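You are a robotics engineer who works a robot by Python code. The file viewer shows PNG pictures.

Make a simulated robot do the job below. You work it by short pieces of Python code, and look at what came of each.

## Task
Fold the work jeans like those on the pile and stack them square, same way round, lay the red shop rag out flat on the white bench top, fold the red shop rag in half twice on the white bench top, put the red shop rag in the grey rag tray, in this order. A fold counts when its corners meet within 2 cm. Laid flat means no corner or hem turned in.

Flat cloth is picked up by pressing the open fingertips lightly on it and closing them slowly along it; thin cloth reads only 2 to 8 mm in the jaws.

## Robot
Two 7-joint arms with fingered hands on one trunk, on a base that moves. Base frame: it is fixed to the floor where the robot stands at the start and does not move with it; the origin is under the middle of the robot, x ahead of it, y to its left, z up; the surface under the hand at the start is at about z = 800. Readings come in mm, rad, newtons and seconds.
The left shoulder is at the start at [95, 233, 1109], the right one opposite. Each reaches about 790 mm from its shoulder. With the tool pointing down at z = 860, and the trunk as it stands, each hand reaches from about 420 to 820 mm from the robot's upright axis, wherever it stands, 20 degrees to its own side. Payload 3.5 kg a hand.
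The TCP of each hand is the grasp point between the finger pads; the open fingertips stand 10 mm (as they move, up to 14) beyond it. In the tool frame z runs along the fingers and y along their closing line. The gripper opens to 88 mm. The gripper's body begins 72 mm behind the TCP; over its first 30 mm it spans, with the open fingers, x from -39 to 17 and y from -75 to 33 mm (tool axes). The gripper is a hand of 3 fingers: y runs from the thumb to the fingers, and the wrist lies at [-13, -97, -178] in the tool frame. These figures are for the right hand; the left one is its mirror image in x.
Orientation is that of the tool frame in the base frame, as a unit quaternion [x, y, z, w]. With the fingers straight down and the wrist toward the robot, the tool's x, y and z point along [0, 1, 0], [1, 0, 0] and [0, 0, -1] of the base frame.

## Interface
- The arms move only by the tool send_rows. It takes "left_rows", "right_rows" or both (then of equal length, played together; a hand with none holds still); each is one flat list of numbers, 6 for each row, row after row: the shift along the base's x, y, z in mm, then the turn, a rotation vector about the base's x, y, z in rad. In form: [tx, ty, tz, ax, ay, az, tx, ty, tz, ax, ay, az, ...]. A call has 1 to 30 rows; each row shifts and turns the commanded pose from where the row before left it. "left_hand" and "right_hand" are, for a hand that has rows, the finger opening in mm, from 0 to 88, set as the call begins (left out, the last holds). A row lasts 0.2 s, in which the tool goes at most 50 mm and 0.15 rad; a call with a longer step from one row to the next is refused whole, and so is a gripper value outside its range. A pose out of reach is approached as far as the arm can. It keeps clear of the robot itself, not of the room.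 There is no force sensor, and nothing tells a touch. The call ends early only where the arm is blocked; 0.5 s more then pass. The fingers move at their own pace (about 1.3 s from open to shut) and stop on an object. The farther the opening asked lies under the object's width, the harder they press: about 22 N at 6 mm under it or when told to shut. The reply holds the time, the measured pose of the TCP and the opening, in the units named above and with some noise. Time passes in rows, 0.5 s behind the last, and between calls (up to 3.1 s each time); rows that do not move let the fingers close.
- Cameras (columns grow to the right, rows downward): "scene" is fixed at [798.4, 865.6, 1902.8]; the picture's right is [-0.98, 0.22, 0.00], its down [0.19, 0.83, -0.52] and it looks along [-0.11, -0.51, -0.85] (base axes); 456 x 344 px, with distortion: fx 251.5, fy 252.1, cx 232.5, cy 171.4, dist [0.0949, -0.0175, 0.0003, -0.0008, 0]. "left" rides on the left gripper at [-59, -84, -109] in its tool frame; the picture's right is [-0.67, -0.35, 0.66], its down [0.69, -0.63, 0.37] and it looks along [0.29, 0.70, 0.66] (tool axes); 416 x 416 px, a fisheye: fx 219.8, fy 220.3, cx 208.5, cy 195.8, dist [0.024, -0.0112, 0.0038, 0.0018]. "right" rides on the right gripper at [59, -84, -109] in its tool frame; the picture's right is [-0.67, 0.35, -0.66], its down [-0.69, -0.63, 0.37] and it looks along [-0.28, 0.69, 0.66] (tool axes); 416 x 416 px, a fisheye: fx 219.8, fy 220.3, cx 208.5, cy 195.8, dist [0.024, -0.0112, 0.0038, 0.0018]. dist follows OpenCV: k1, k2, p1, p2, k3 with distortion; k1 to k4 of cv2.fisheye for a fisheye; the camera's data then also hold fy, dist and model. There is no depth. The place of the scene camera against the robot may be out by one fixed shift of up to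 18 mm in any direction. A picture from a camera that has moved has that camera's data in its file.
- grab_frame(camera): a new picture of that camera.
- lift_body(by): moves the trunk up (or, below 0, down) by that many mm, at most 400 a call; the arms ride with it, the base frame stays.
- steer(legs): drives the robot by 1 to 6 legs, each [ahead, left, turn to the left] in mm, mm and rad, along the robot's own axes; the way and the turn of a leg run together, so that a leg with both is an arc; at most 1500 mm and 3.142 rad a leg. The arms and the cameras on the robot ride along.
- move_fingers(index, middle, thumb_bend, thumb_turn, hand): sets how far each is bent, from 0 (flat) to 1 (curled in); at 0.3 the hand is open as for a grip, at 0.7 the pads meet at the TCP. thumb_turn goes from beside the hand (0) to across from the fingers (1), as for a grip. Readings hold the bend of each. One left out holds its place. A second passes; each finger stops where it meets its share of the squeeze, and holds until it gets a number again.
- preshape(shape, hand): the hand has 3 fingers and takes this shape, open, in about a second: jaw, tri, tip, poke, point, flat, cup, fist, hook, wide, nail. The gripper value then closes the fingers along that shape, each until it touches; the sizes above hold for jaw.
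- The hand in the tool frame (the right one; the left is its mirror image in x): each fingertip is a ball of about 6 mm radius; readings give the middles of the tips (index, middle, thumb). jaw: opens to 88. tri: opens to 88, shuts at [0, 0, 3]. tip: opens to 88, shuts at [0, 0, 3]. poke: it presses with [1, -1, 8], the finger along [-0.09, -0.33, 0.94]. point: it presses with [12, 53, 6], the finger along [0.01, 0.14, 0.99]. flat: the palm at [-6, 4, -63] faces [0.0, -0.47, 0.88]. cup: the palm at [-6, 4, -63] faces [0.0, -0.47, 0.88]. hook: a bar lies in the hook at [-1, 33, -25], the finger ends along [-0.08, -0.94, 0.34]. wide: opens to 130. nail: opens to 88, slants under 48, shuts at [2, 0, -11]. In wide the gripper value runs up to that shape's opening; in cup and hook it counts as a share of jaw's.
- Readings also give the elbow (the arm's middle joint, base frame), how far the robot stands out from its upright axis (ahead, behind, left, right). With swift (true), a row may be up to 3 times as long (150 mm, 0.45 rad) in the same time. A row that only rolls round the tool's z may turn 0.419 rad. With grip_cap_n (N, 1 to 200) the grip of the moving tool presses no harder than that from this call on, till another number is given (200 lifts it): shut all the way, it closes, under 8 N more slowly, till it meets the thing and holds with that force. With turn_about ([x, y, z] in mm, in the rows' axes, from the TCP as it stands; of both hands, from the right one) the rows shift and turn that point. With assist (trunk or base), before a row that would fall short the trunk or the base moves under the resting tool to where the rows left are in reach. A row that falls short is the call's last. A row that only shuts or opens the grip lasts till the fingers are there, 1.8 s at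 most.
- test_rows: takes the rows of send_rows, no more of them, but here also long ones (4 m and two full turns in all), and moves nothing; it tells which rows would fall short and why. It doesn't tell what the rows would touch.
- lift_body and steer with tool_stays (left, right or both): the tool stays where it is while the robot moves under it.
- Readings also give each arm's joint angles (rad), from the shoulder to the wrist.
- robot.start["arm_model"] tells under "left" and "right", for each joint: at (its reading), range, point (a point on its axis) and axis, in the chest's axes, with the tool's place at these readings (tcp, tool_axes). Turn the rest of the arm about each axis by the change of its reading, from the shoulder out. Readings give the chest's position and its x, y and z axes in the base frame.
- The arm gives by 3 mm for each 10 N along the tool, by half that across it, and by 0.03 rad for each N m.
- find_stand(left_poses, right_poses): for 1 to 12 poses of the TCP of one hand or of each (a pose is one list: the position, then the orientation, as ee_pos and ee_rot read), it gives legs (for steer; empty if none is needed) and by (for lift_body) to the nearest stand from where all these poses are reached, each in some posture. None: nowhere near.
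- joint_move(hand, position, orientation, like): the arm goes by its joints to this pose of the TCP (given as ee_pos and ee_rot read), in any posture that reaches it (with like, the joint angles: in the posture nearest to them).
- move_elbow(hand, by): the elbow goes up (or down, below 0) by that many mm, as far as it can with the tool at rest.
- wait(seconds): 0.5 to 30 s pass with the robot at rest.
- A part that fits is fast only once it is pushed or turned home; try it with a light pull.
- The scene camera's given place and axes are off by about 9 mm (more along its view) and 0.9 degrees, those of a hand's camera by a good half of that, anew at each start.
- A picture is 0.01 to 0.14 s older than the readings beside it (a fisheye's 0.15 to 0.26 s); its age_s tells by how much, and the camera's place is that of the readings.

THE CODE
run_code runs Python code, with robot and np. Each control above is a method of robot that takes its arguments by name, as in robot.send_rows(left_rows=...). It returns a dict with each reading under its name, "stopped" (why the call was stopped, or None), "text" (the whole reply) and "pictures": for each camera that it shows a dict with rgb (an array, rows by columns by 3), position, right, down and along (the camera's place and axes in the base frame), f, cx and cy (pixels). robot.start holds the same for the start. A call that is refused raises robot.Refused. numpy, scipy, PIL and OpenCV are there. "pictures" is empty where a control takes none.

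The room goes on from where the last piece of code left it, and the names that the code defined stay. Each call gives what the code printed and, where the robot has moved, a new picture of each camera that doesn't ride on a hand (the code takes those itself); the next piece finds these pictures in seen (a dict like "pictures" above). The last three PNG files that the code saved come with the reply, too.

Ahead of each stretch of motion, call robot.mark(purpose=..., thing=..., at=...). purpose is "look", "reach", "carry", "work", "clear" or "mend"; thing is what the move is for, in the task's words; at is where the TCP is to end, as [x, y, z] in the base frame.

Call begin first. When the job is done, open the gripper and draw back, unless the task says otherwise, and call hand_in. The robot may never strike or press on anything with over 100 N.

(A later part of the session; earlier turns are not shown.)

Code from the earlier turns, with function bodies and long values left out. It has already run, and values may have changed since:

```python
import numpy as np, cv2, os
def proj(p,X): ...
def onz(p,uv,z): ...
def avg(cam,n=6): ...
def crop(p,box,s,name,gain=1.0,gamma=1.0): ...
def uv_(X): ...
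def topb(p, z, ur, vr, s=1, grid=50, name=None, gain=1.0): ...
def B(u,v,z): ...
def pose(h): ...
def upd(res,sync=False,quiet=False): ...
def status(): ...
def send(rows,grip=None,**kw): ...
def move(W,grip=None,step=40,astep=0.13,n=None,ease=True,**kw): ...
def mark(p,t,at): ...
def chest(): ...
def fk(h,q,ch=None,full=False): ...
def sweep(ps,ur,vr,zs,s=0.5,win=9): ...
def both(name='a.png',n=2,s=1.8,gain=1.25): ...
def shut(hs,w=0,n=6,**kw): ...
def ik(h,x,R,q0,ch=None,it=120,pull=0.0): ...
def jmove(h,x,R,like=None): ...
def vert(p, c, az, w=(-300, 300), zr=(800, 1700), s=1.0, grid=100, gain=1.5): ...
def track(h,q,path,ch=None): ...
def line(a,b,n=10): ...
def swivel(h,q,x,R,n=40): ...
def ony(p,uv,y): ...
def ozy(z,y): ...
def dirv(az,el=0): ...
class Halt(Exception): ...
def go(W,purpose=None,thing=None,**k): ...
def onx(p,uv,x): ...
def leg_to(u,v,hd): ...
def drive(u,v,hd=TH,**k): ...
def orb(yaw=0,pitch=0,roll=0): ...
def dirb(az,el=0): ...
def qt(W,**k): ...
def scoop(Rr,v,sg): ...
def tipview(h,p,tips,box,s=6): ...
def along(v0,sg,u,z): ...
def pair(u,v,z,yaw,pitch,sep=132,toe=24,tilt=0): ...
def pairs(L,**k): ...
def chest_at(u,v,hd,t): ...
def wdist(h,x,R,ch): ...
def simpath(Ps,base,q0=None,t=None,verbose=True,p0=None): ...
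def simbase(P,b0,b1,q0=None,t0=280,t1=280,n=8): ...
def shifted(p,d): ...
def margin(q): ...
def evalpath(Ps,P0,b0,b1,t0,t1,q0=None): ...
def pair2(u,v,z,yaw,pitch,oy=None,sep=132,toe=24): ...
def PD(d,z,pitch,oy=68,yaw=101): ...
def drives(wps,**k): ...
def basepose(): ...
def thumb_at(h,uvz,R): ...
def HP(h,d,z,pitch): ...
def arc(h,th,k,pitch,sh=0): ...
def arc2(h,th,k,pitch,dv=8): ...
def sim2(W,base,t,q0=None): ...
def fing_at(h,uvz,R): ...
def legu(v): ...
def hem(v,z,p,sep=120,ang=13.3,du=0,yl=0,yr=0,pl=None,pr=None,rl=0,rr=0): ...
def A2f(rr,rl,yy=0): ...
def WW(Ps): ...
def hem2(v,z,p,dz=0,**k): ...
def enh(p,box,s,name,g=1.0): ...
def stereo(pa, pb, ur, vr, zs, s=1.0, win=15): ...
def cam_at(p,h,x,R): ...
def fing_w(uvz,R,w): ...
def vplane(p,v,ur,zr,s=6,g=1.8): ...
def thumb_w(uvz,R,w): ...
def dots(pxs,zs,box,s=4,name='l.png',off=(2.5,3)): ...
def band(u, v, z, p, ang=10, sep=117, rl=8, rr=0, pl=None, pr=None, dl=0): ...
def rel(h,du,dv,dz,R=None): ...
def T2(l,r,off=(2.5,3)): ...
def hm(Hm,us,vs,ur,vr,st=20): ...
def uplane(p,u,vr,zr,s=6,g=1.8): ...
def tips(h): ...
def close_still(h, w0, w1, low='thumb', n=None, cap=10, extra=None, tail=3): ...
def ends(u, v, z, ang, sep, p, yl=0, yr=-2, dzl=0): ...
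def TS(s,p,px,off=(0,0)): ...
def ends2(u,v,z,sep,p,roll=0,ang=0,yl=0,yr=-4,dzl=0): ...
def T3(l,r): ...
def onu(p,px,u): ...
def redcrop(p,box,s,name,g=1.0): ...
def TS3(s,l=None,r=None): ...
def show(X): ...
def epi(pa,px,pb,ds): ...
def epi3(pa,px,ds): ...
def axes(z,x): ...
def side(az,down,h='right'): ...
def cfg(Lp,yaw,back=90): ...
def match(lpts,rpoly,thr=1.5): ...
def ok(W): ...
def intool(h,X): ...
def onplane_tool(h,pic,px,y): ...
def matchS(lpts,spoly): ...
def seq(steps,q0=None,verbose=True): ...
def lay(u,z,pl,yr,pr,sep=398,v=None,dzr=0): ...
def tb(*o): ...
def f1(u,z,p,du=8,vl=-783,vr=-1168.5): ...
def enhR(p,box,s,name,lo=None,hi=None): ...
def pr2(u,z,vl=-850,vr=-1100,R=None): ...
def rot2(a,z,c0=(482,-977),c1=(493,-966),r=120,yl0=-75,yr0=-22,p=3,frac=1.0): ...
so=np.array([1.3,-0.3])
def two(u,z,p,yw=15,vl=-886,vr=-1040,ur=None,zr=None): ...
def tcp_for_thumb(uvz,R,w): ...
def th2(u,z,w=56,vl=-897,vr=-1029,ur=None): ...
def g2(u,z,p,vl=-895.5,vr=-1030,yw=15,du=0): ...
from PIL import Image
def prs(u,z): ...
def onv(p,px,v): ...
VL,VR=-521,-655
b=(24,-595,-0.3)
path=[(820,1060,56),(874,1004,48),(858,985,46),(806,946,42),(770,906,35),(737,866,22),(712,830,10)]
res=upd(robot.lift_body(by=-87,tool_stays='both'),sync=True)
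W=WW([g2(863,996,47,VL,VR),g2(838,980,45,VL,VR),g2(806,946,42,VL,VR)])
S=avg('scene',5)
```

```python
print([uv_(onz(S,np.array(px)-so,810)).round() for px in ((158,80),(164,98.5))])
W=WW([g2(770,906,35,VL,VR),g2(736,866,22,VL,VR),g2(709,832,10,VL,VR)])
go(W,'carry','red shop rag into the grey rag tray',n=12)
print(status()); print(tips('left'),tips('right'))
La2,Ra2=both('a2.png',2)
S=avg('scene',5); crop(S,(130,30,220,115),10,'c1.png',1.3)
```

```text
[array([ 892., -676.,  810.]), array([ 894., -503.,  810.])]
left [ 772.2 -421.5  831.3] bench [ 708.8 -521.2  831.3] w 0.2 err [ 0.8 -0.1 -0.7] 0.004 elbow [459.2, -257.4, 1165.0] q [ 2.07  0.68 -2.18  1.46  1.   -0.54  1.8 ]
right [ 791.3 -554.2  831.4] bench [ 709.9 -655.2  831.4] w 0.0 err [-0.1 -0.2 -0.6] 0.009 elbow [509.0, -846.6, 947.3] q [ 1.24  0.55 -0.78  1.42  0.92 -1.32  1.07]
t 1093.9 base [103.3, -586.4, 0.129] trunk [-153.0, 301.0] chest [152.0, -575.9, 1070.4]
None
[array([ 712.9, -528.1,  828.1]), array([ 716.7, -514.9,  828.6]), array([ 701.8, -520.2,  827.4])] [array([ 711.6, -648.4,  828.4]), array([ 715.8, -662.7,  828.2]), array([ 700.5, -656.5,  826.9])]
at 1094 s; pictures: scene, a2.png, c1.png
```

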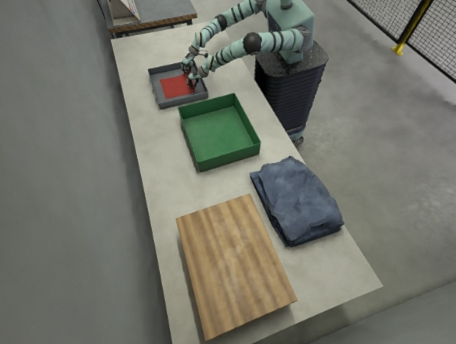

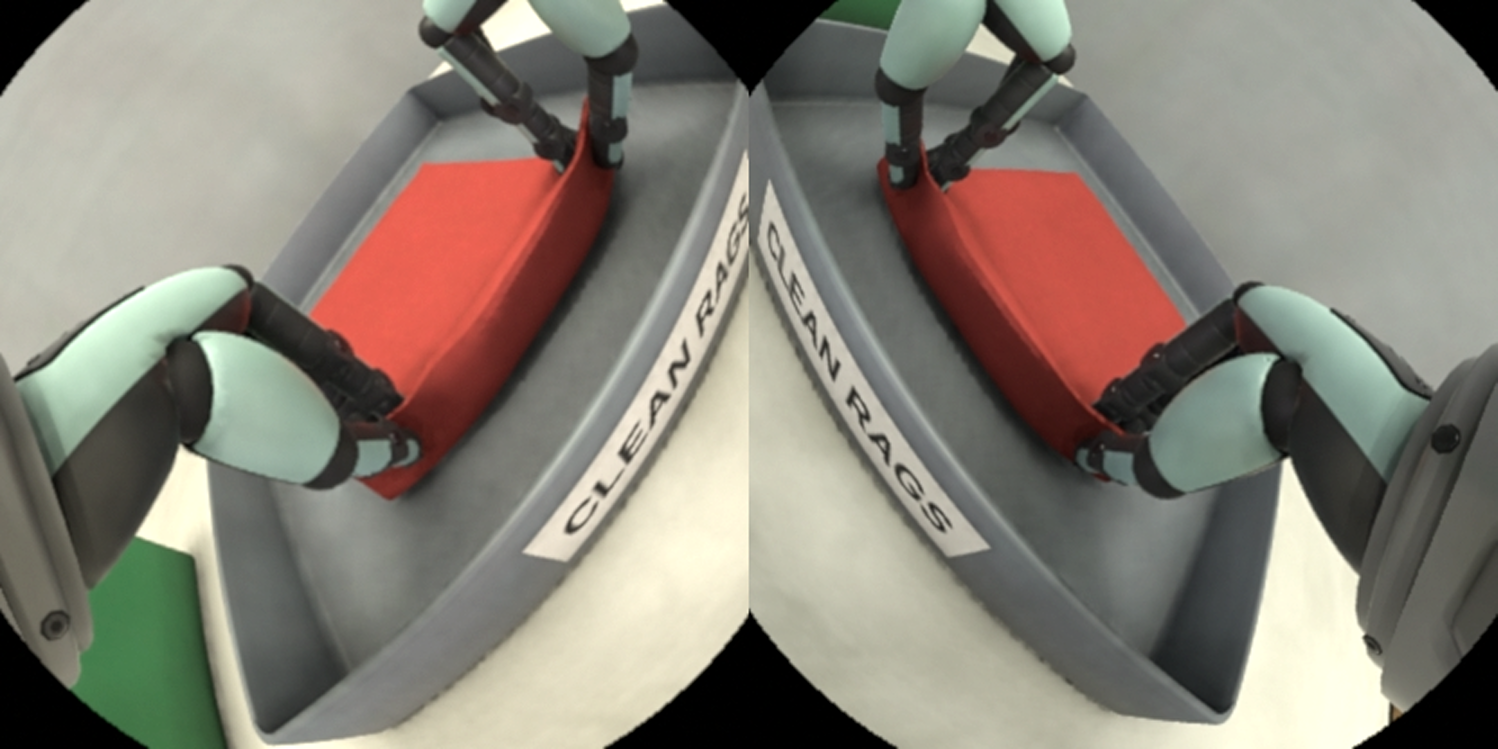

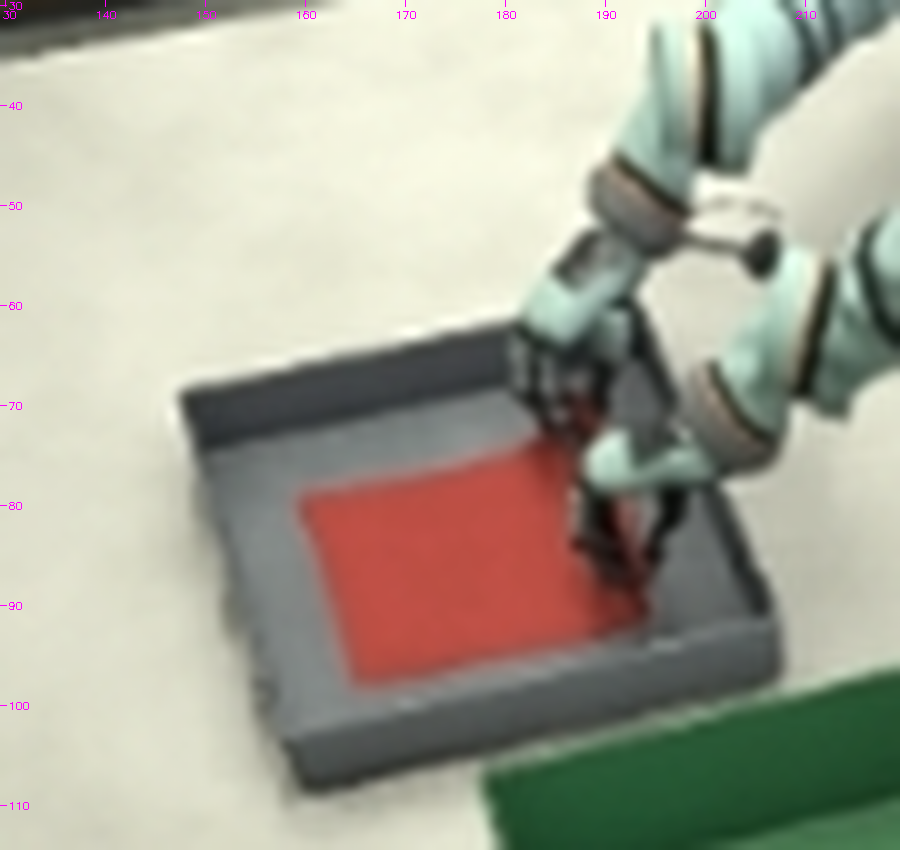

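```python
go(WW([g2(698,829,9,VL,VR)]),'carry','red shop rag into the grey rag tray',n=3)
La2,Ra2=both('a1.png',2)
go(WW([g2(689,831,6,VL,VR)]),'clear','red shop rag',grip={'left':48,'right':48},n=4)
print(status()); print(tips('left'),tips('right'))
La2,Ra2=both('a2.png',2)
S=avg('scene',5); crop(S,(130,30,220,115),10,'c1.png',1.3)
```

```text
left [ 752.8 -424.4  830.8] bench [ 689.1 -521.4  830.8] w 46.3 err [ 1.2 -0.3 -0.2] 0.004 elbow [454.5, -248.0, 1171.0] q [ 2.09  0.7  -2.17  1.51  1.16 -0.57  1.69]
right [ 771.9 -557.8  831.1] bench [ 690.2 -656.2  831.1] w 47.2 err [ 0.4 -1.2  0.1] 0.005 elbow [508.2, -851.7, 948.8] q [ 1.24  0.57 -0.78  1.48  1.02 -1.44  1.13]
t 1096.2 base [103.3, -586.4, 0.129] trunk [-153.0, 301.0] chest [152.9, -577.7, 1069.8]
None
[array([ 716.6, -534. ,  831.6]), array([ 720.6, -520.8,  831.2]), array([ 658.9, -513.6,  825.5])] [array([ 717.9, -643.4,  831.8]), array([ 722.2, -657.6,  831.1]), array([ 661.4, -663.7,  826.1])]
at 1096 s; pictures: scene, a1.png, a2.png, c1.png
```

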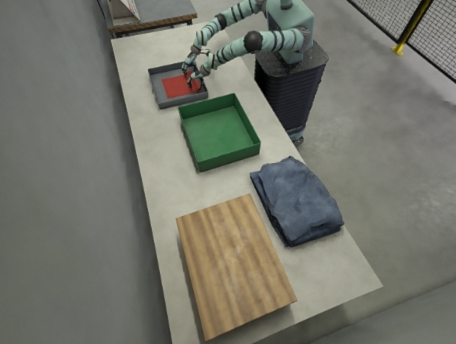

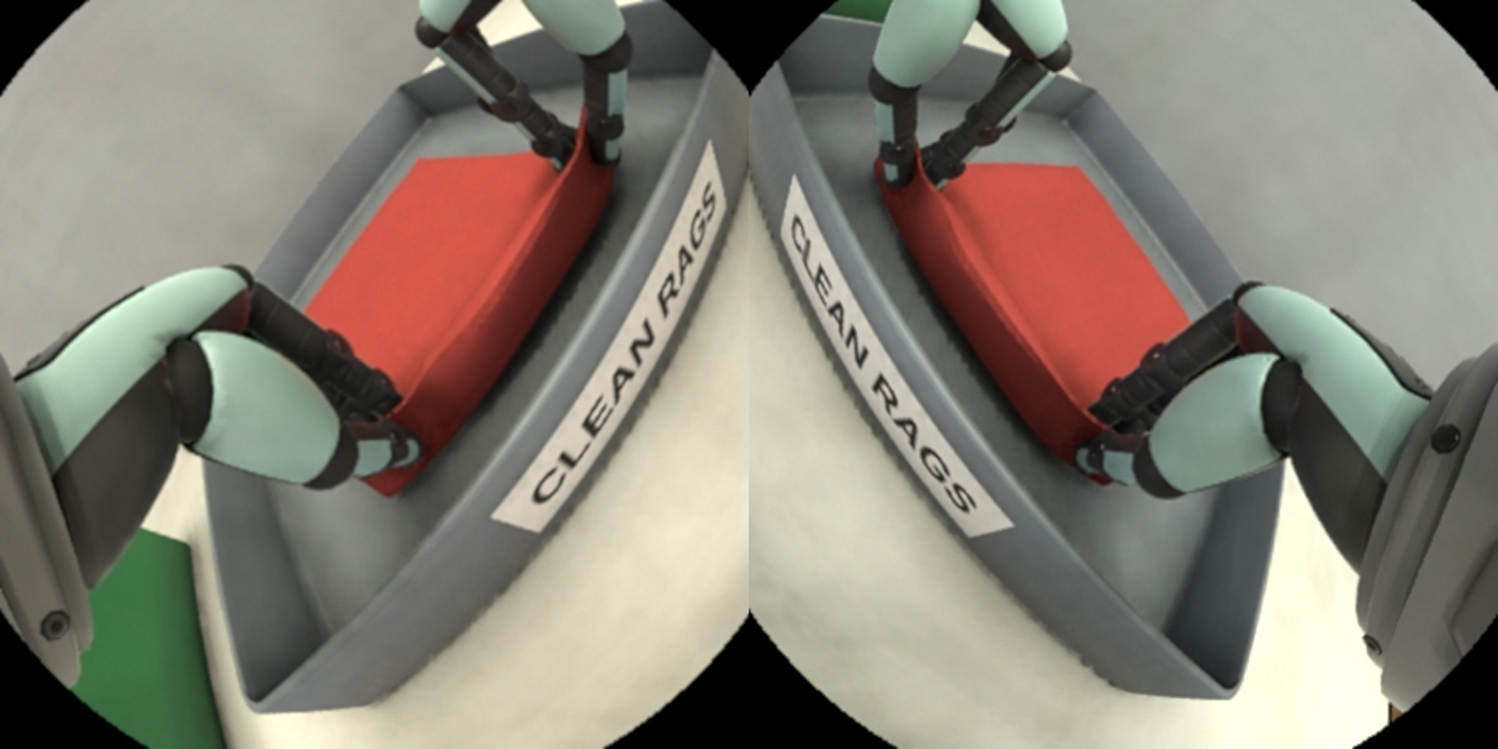

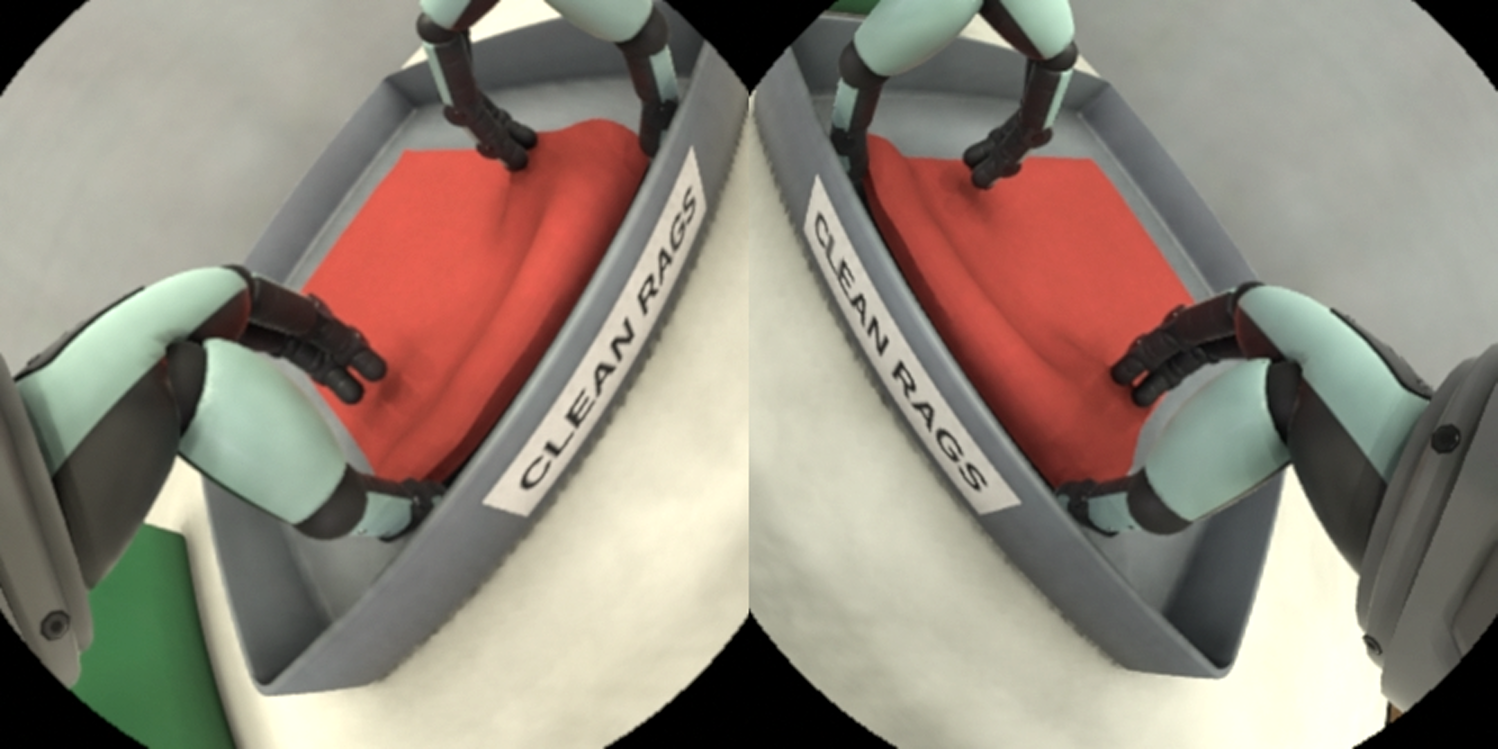

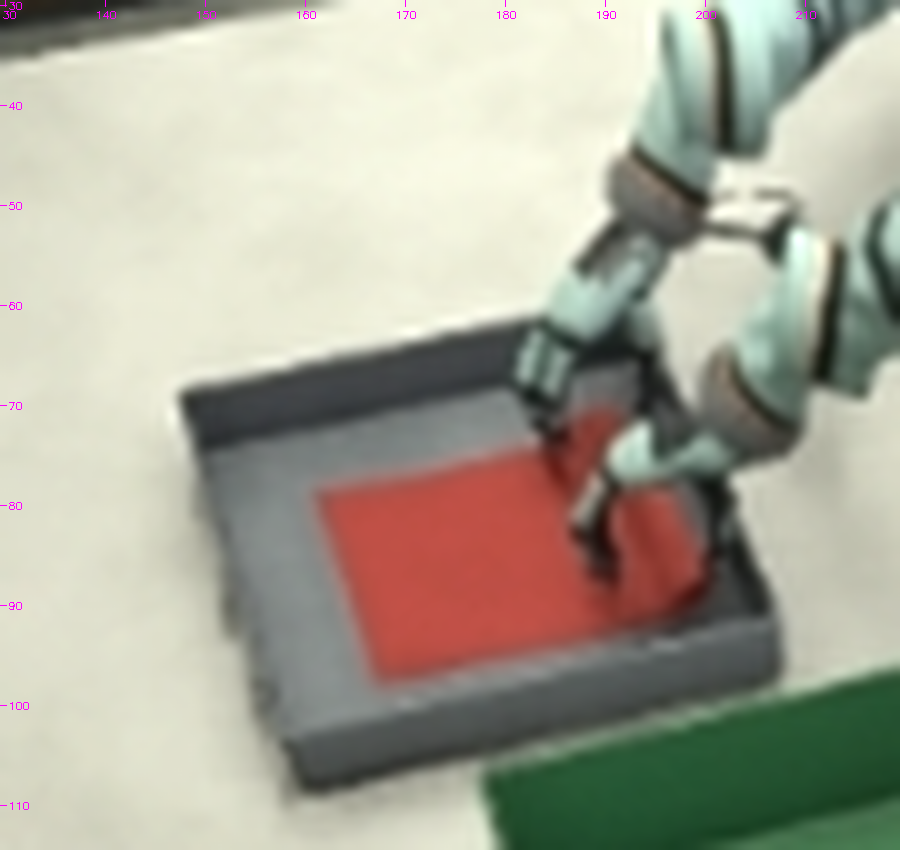

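```python
W=WW([g2(688,850,6,VL+8,VR-8),g2(692,900,6,VL+20,VR-20),g2(700,960,8,VL+35,VR-35)])
print(qt(W,n=9))
go(W,'clear','red shop rag',n=9)
print(status())
La2,Ra2=both('a2.png',4)
topb(La2,812,(620,960),(-760,-410),s=2.4,name='t1.png');topb(Ra2,812,(620,960),(-760,-410),s=2.4,name='t2.png')
Image.fromarray(np.hstack([np.array(Image.open('t1.png')),np.array(Image.open('t2.png'))])).save('c3.png')
Image.open('a2.png').copy().save('a2.png')
S=avg('scene',6); crop(S,(130,30,220,115),10,'c1.png',1.3)
```

```text
every row is in reach
left [ 758.7 -386.1  959.4] bench [ 700.1 -484.3  959.4] w 46.3 err [ 0.9  1.9 -0.6] 0.005 elbow [411.9, -211.6, 1231.3] q [ 2.27  0.91 -2.1   1.55  1.57 -0.64  1.25]
right [ 787.1 -590.5  961.5] bench [ 700.9 -690.6  961.5] w 47.3 err [-0.  -0.6  1.5] 0.003 elbow [524.0, -867.8, 1017.1] q [ 1.41  0.69 -0.67  1.51  1.28 -1.63  1.1 ]
t 1098.4 base [103.3, -586.4, 0.129] trunk [-153.0, 301.0] chest [151.8, -577.5, 1071.9]
None
at 1098 s; pictures: scene, c3.png, a2.png, c1.png
```

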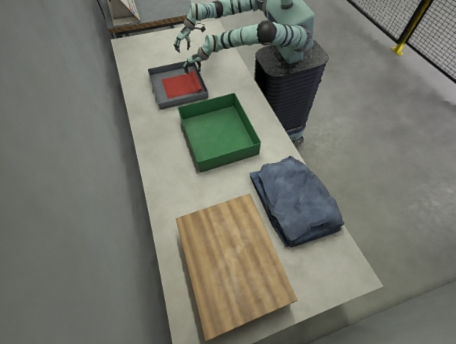

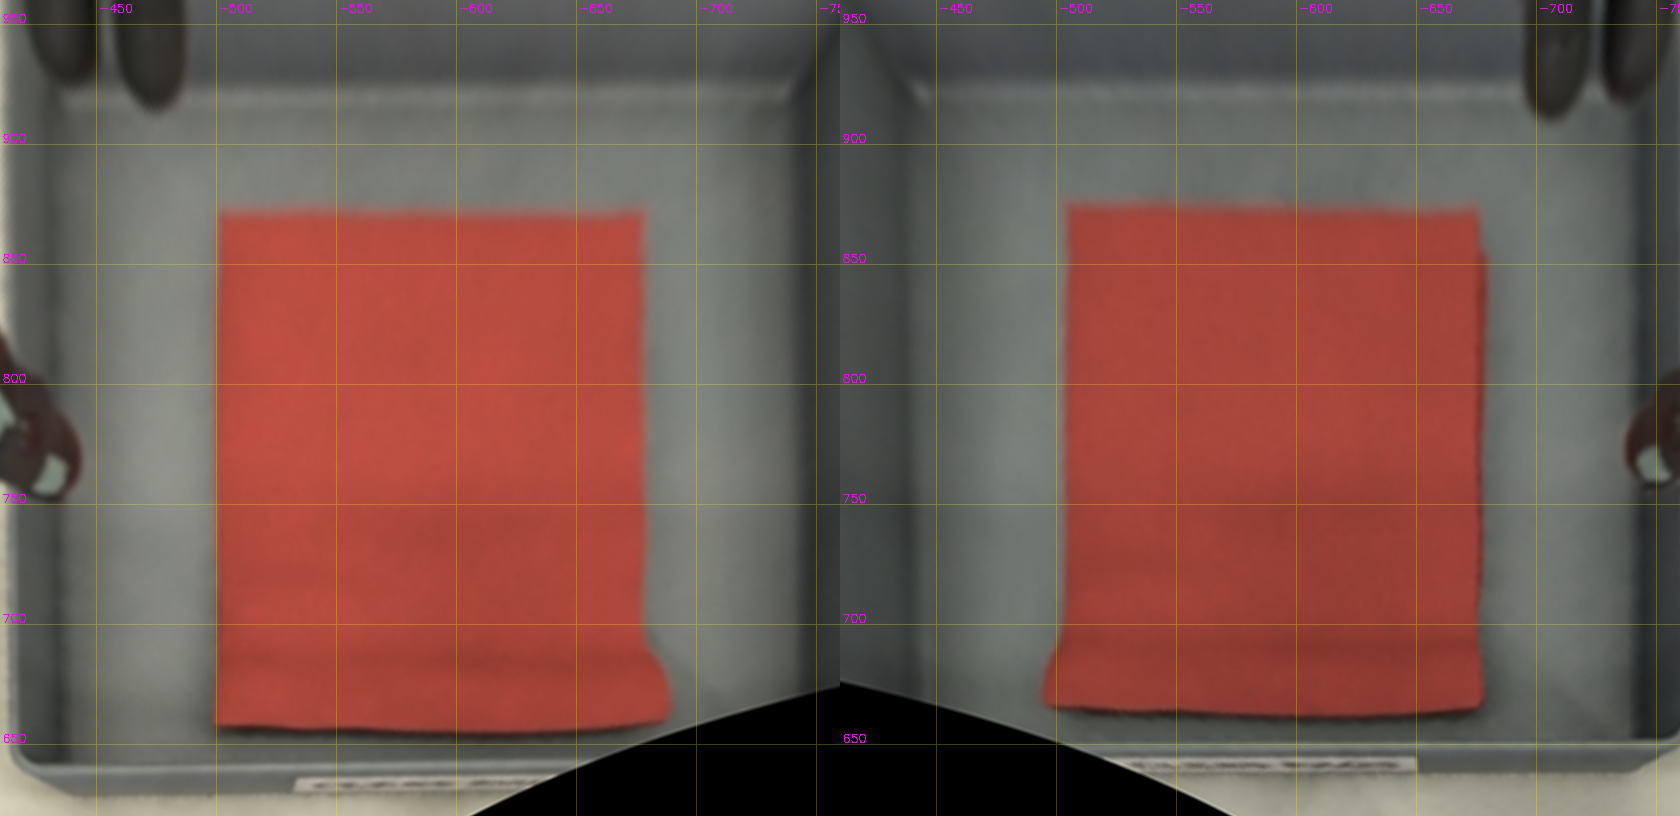

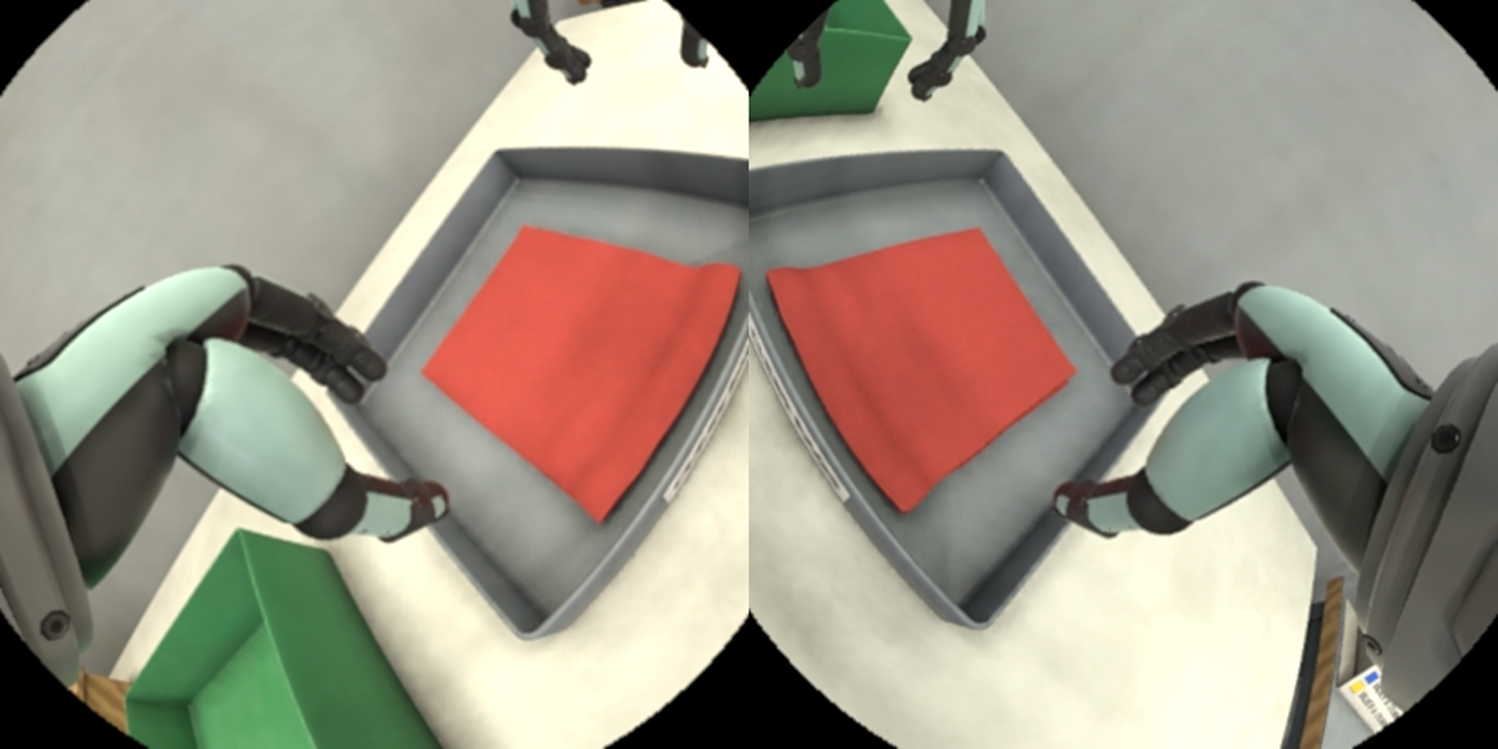

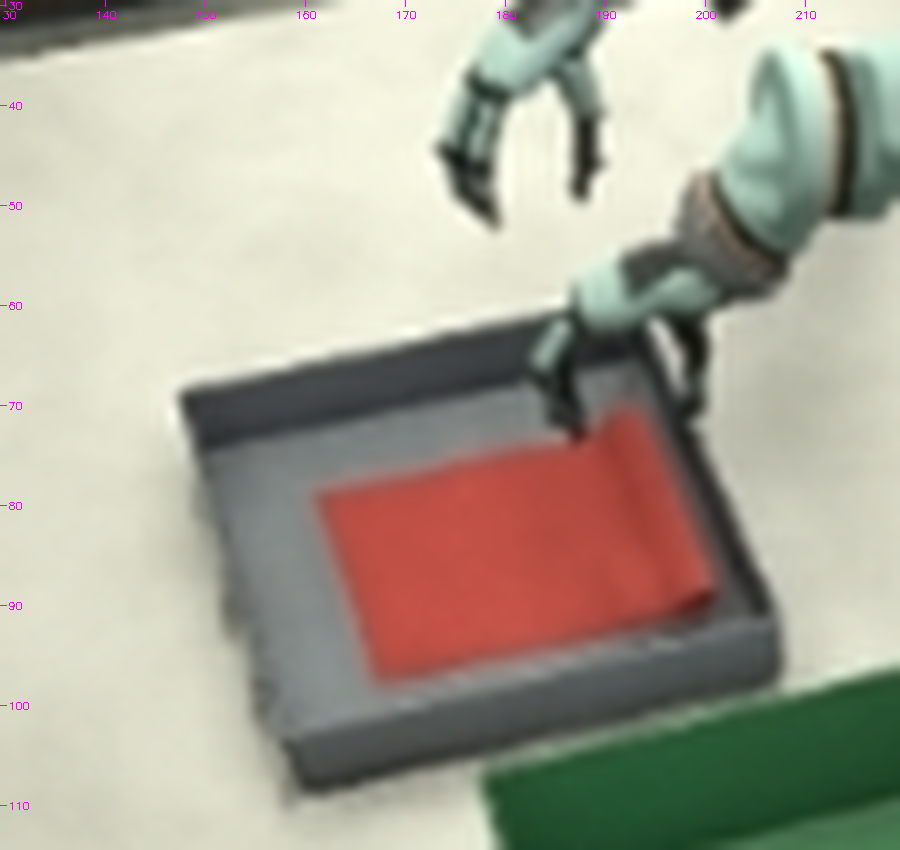

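```python
La2,Ra2=avg('left',12),avg('right',12)
crop(Ra2,(130,180,195,245),14,'c1.png',1.3); crop(La2,(220,180,285,245),14,'c2.png',1.3)
Image.fromarray(np.hstack([np.array(Image.open('c2.png')),np.array(Image.open('c1.png'))])).save('c1.png')
topb(La2,812,(800,900),(-560,-470),s=8,grid=10,name='t1.png',gain=1.4);topb(Ra2,812,(800,900),(-710,-620),s=8,grid=10,name='t2.png',gain=1.4)
Image.fromarray(np.hstack([np.array(Image.open('t1.png')),np.array(Image.open('t2.png'))])).save('c3.png')
S=avg('scene',16); crop(S,(152,62,210,106),18,'c2.png',1.4)
Image.open('c1.png').copy().save('c1.png');Image.open('c3.png').copy().save('c3.png')
```

```text
at 1098 s; pictures: c2.png, c1.png, c3.png
```

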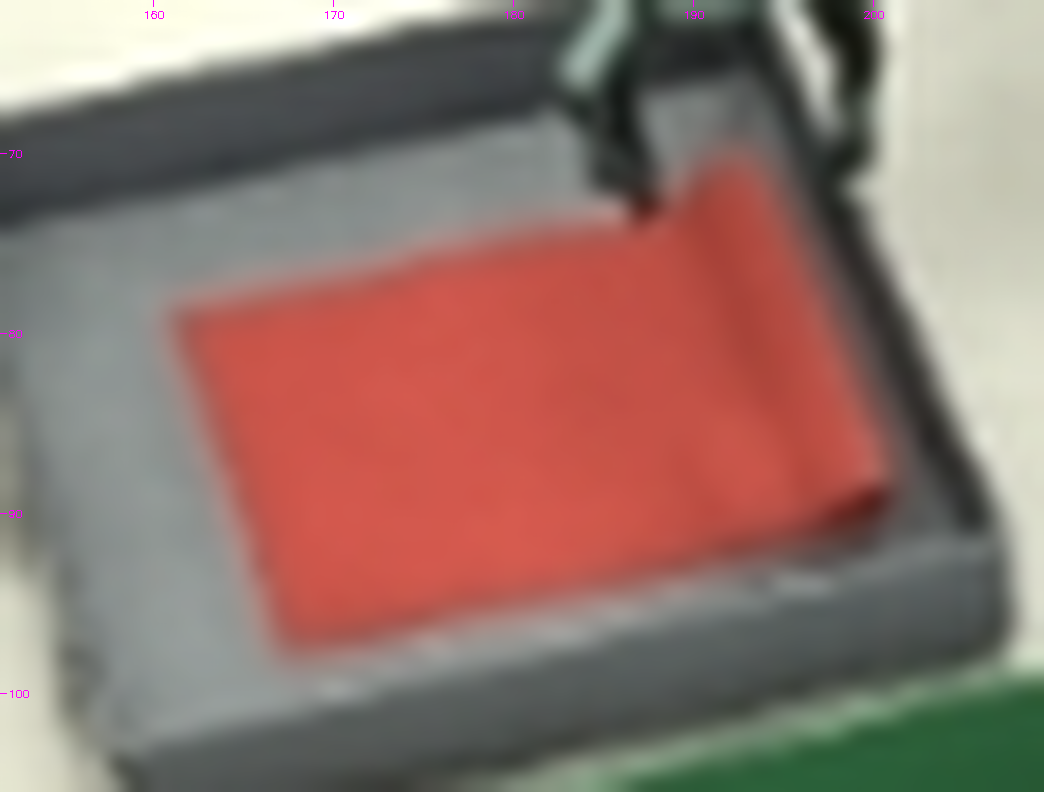

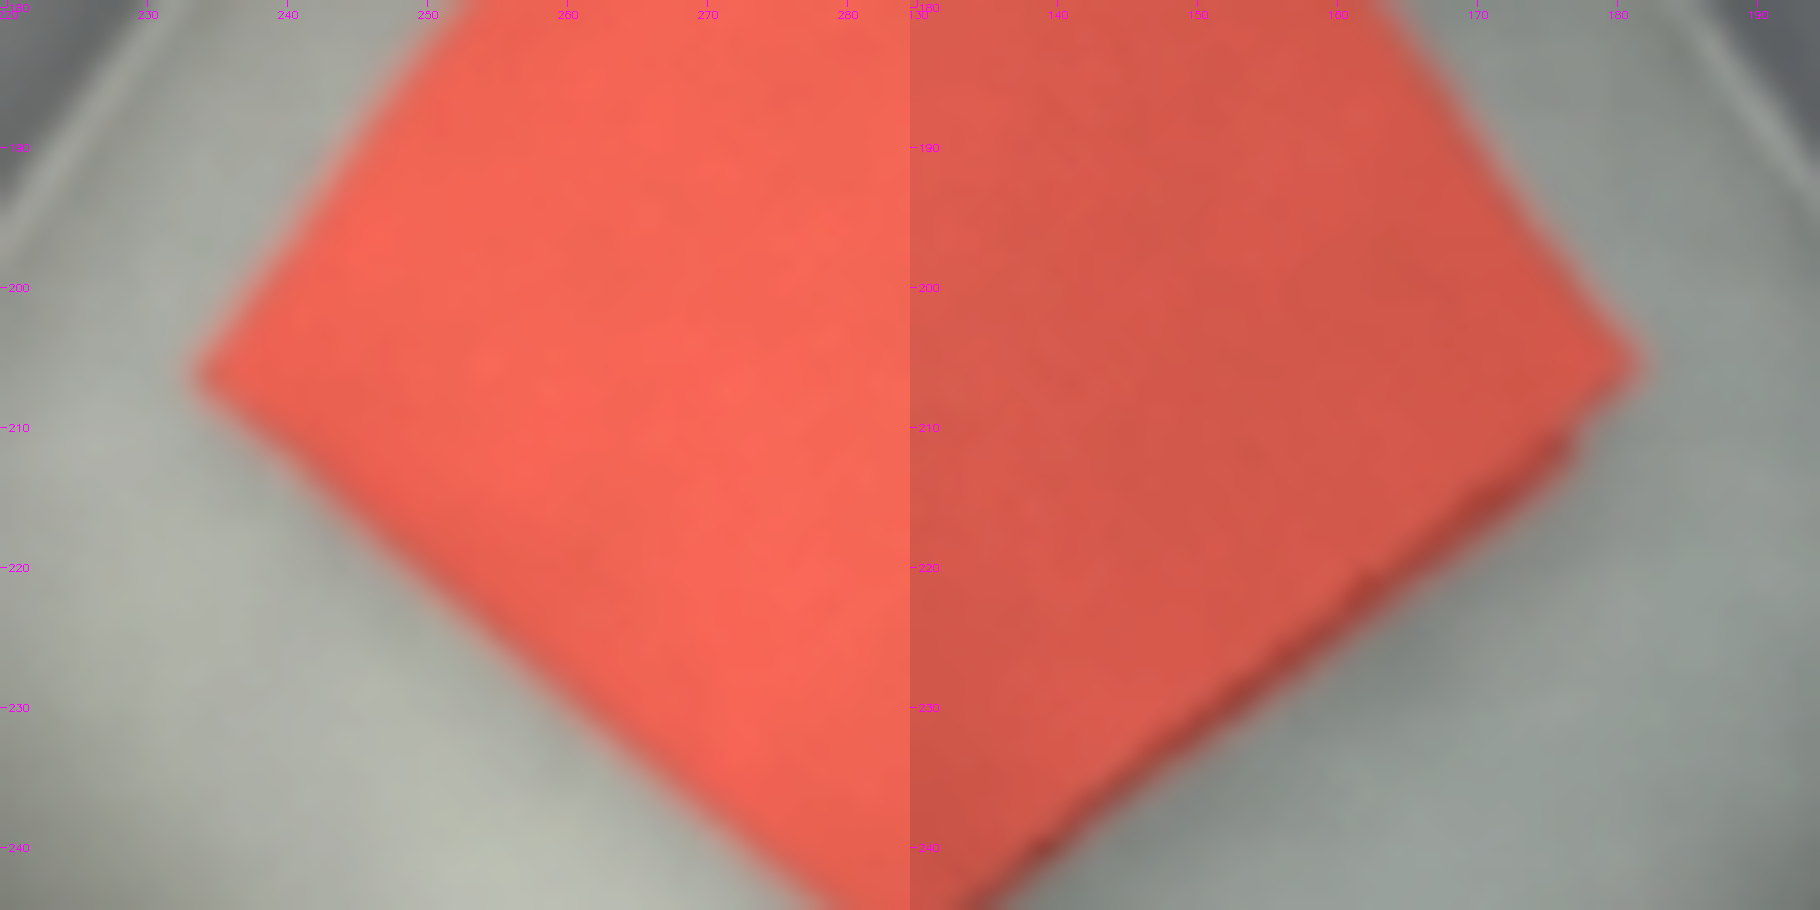

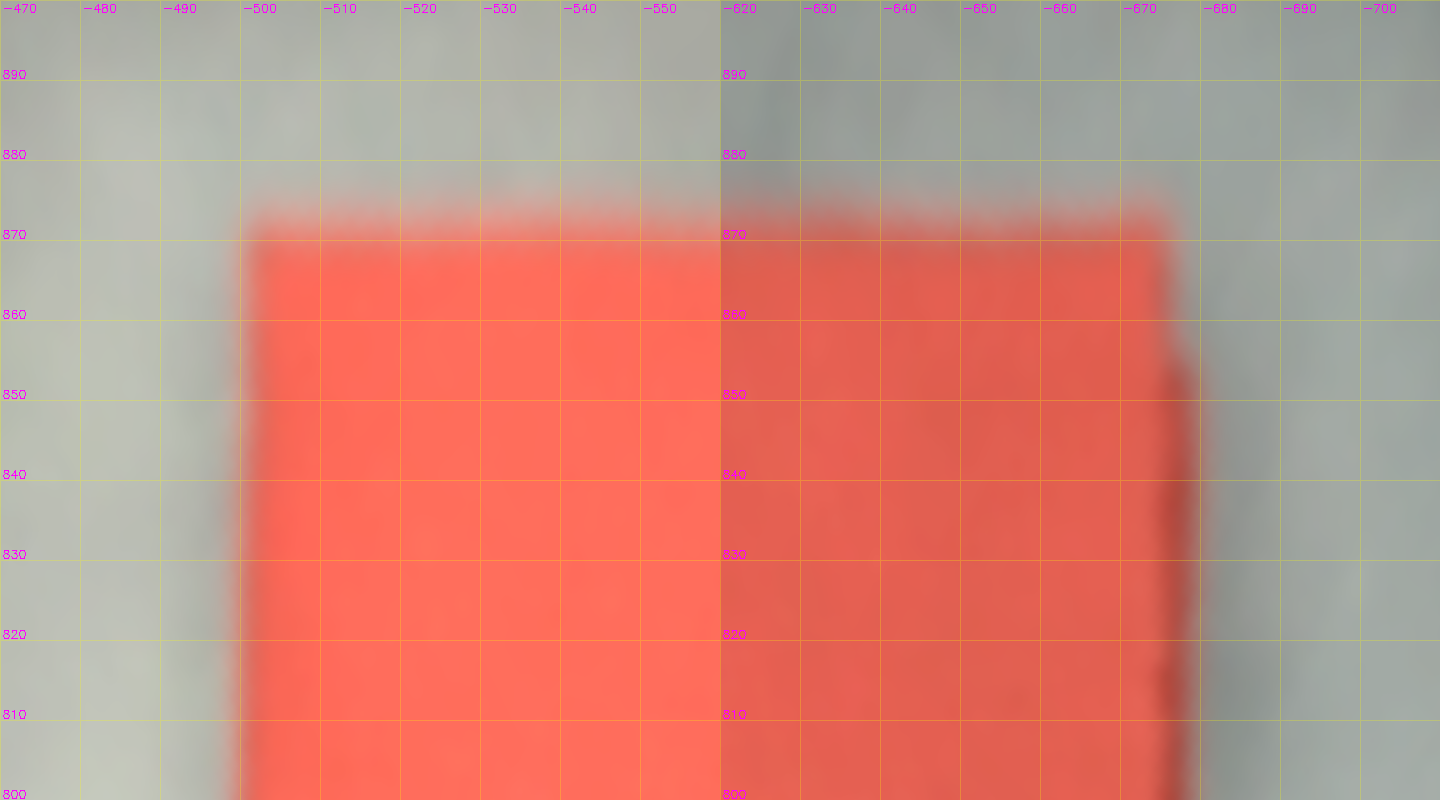

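```python
def camat(h,P):
    x,R=P; p0=La2 if h=='left' else Ra2; x0,R0_=pose(h)
    q=dict(p0); D=R*R0_.inv()
    q['position']=x+D.apply(p0['position']-x0)
    for k in('right','down','along'): q[k]=D.apply(p0[k])
    return q
cand={'left':(B(842,-412,893),orb(-18,24,0)),'right':(B(842,-778,885),orb(18,24,0))}
for h,c in(('left',B(865,-502,808)),('right',B(865,-677,808))):
    q=camat(h,cand[h]); print(h,uv_(q['position']).round(),proj(q,c).round(1),proj(q,c+B(-10,0,0)-B(0,0,0)).round(1),proj(q,c+[0,0,-4]).round(1))
q=seq([(b,-25,cand)])
print(qt(WW([cand]),n=8))
```

```text
left [ 708. -432.  959.] [324.6 199.8] [331.7 202. ] [326.5 202.1]
right [ 710. -761.  951.] [ 87.4 183.4] [ 80.1 185. ] [ 85.5 185.9]
(24, -595, -0.3) -25 l [ 842. -412.  893.] [ 1.78  0.76 -1.77  0.82  1.84 -0.26  0.28] e 0 0.0 wd 562 elb [ 424. -277. 1086.]
(24, -595, -0.3) -25 r [ 842. -778.  885.] [ 1.4   0.57 -0.6   0.76  1.15 -0.73  0.17] e 0 0.0 wd 566 elb [ 413. -903.  989.]
every row is in reach
at 1098 s; pictures: scene
```

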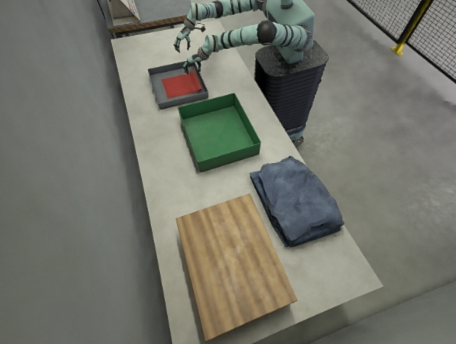

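```python
La3,Ra3=La2,Ra2
mid={'left':(B(780,-435,935),orb(-17,17,0)),'right':(B(780,-750,932),orb(17,17,0))}
go(WW([mid,cand]),'look','red shop rag (corners of the fold)',n=8)
print(status())
La2,Ra2=both('a2.png',14)
crop(La2,(300,175,365,240),14,'c2.png',1.3); crop(Ra2,(47,160,112,225),14,'c1.png',1.3)
Image.fromarray(np.hstack([np.array(Image.open('c2.png')),np.array(Image.open('c1.png'))])).save('c1.png')
topb(La2,810,(800,900),(-560,-470),s=8,grid=10,name='t1.png',gain=1.4);topb(Ra2,810,(800,900),(-710,-620),s=8,grid=10,name='t2.png',gain=1.4)
Image.fromarray(np.hstack([np.array(Image.open('t1.png')),np.array(Image.open('t2.png'))])).save('c3.png')
for n in('a2.png','c1.png','c3.png'): Image.open(n).copy().save(n)
```

```text
left [ 893.  -294.2  893. ] bench [ 845.5 -411.2  893. ] w 46.8 err [3.4 1.3 0. ] 0.007 elbow [454.5, -216.9, 1089.3] q [ 1.75  0.75 -1.74  0.81  1.83 -0.27  0.28]
right [ 941.1 -657.9  885.9] bench [ 844.5 -778.1  885.9] w 47.3 err [2.5 0.3 0.9] 0.007 elbow [528.0, -838.6, 993.0] q [ 1.38  0.56 -0.58  0.77  1.16 -0.74  0.15]
t 1100.4 base [103.3, -586.4, 0.129] trunk [-153.0, 301.0] chest [152.3, -578.3, 1072.9]
None
at 1100 s; pictures: scene, a2.png, c1.png, c3.png
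```

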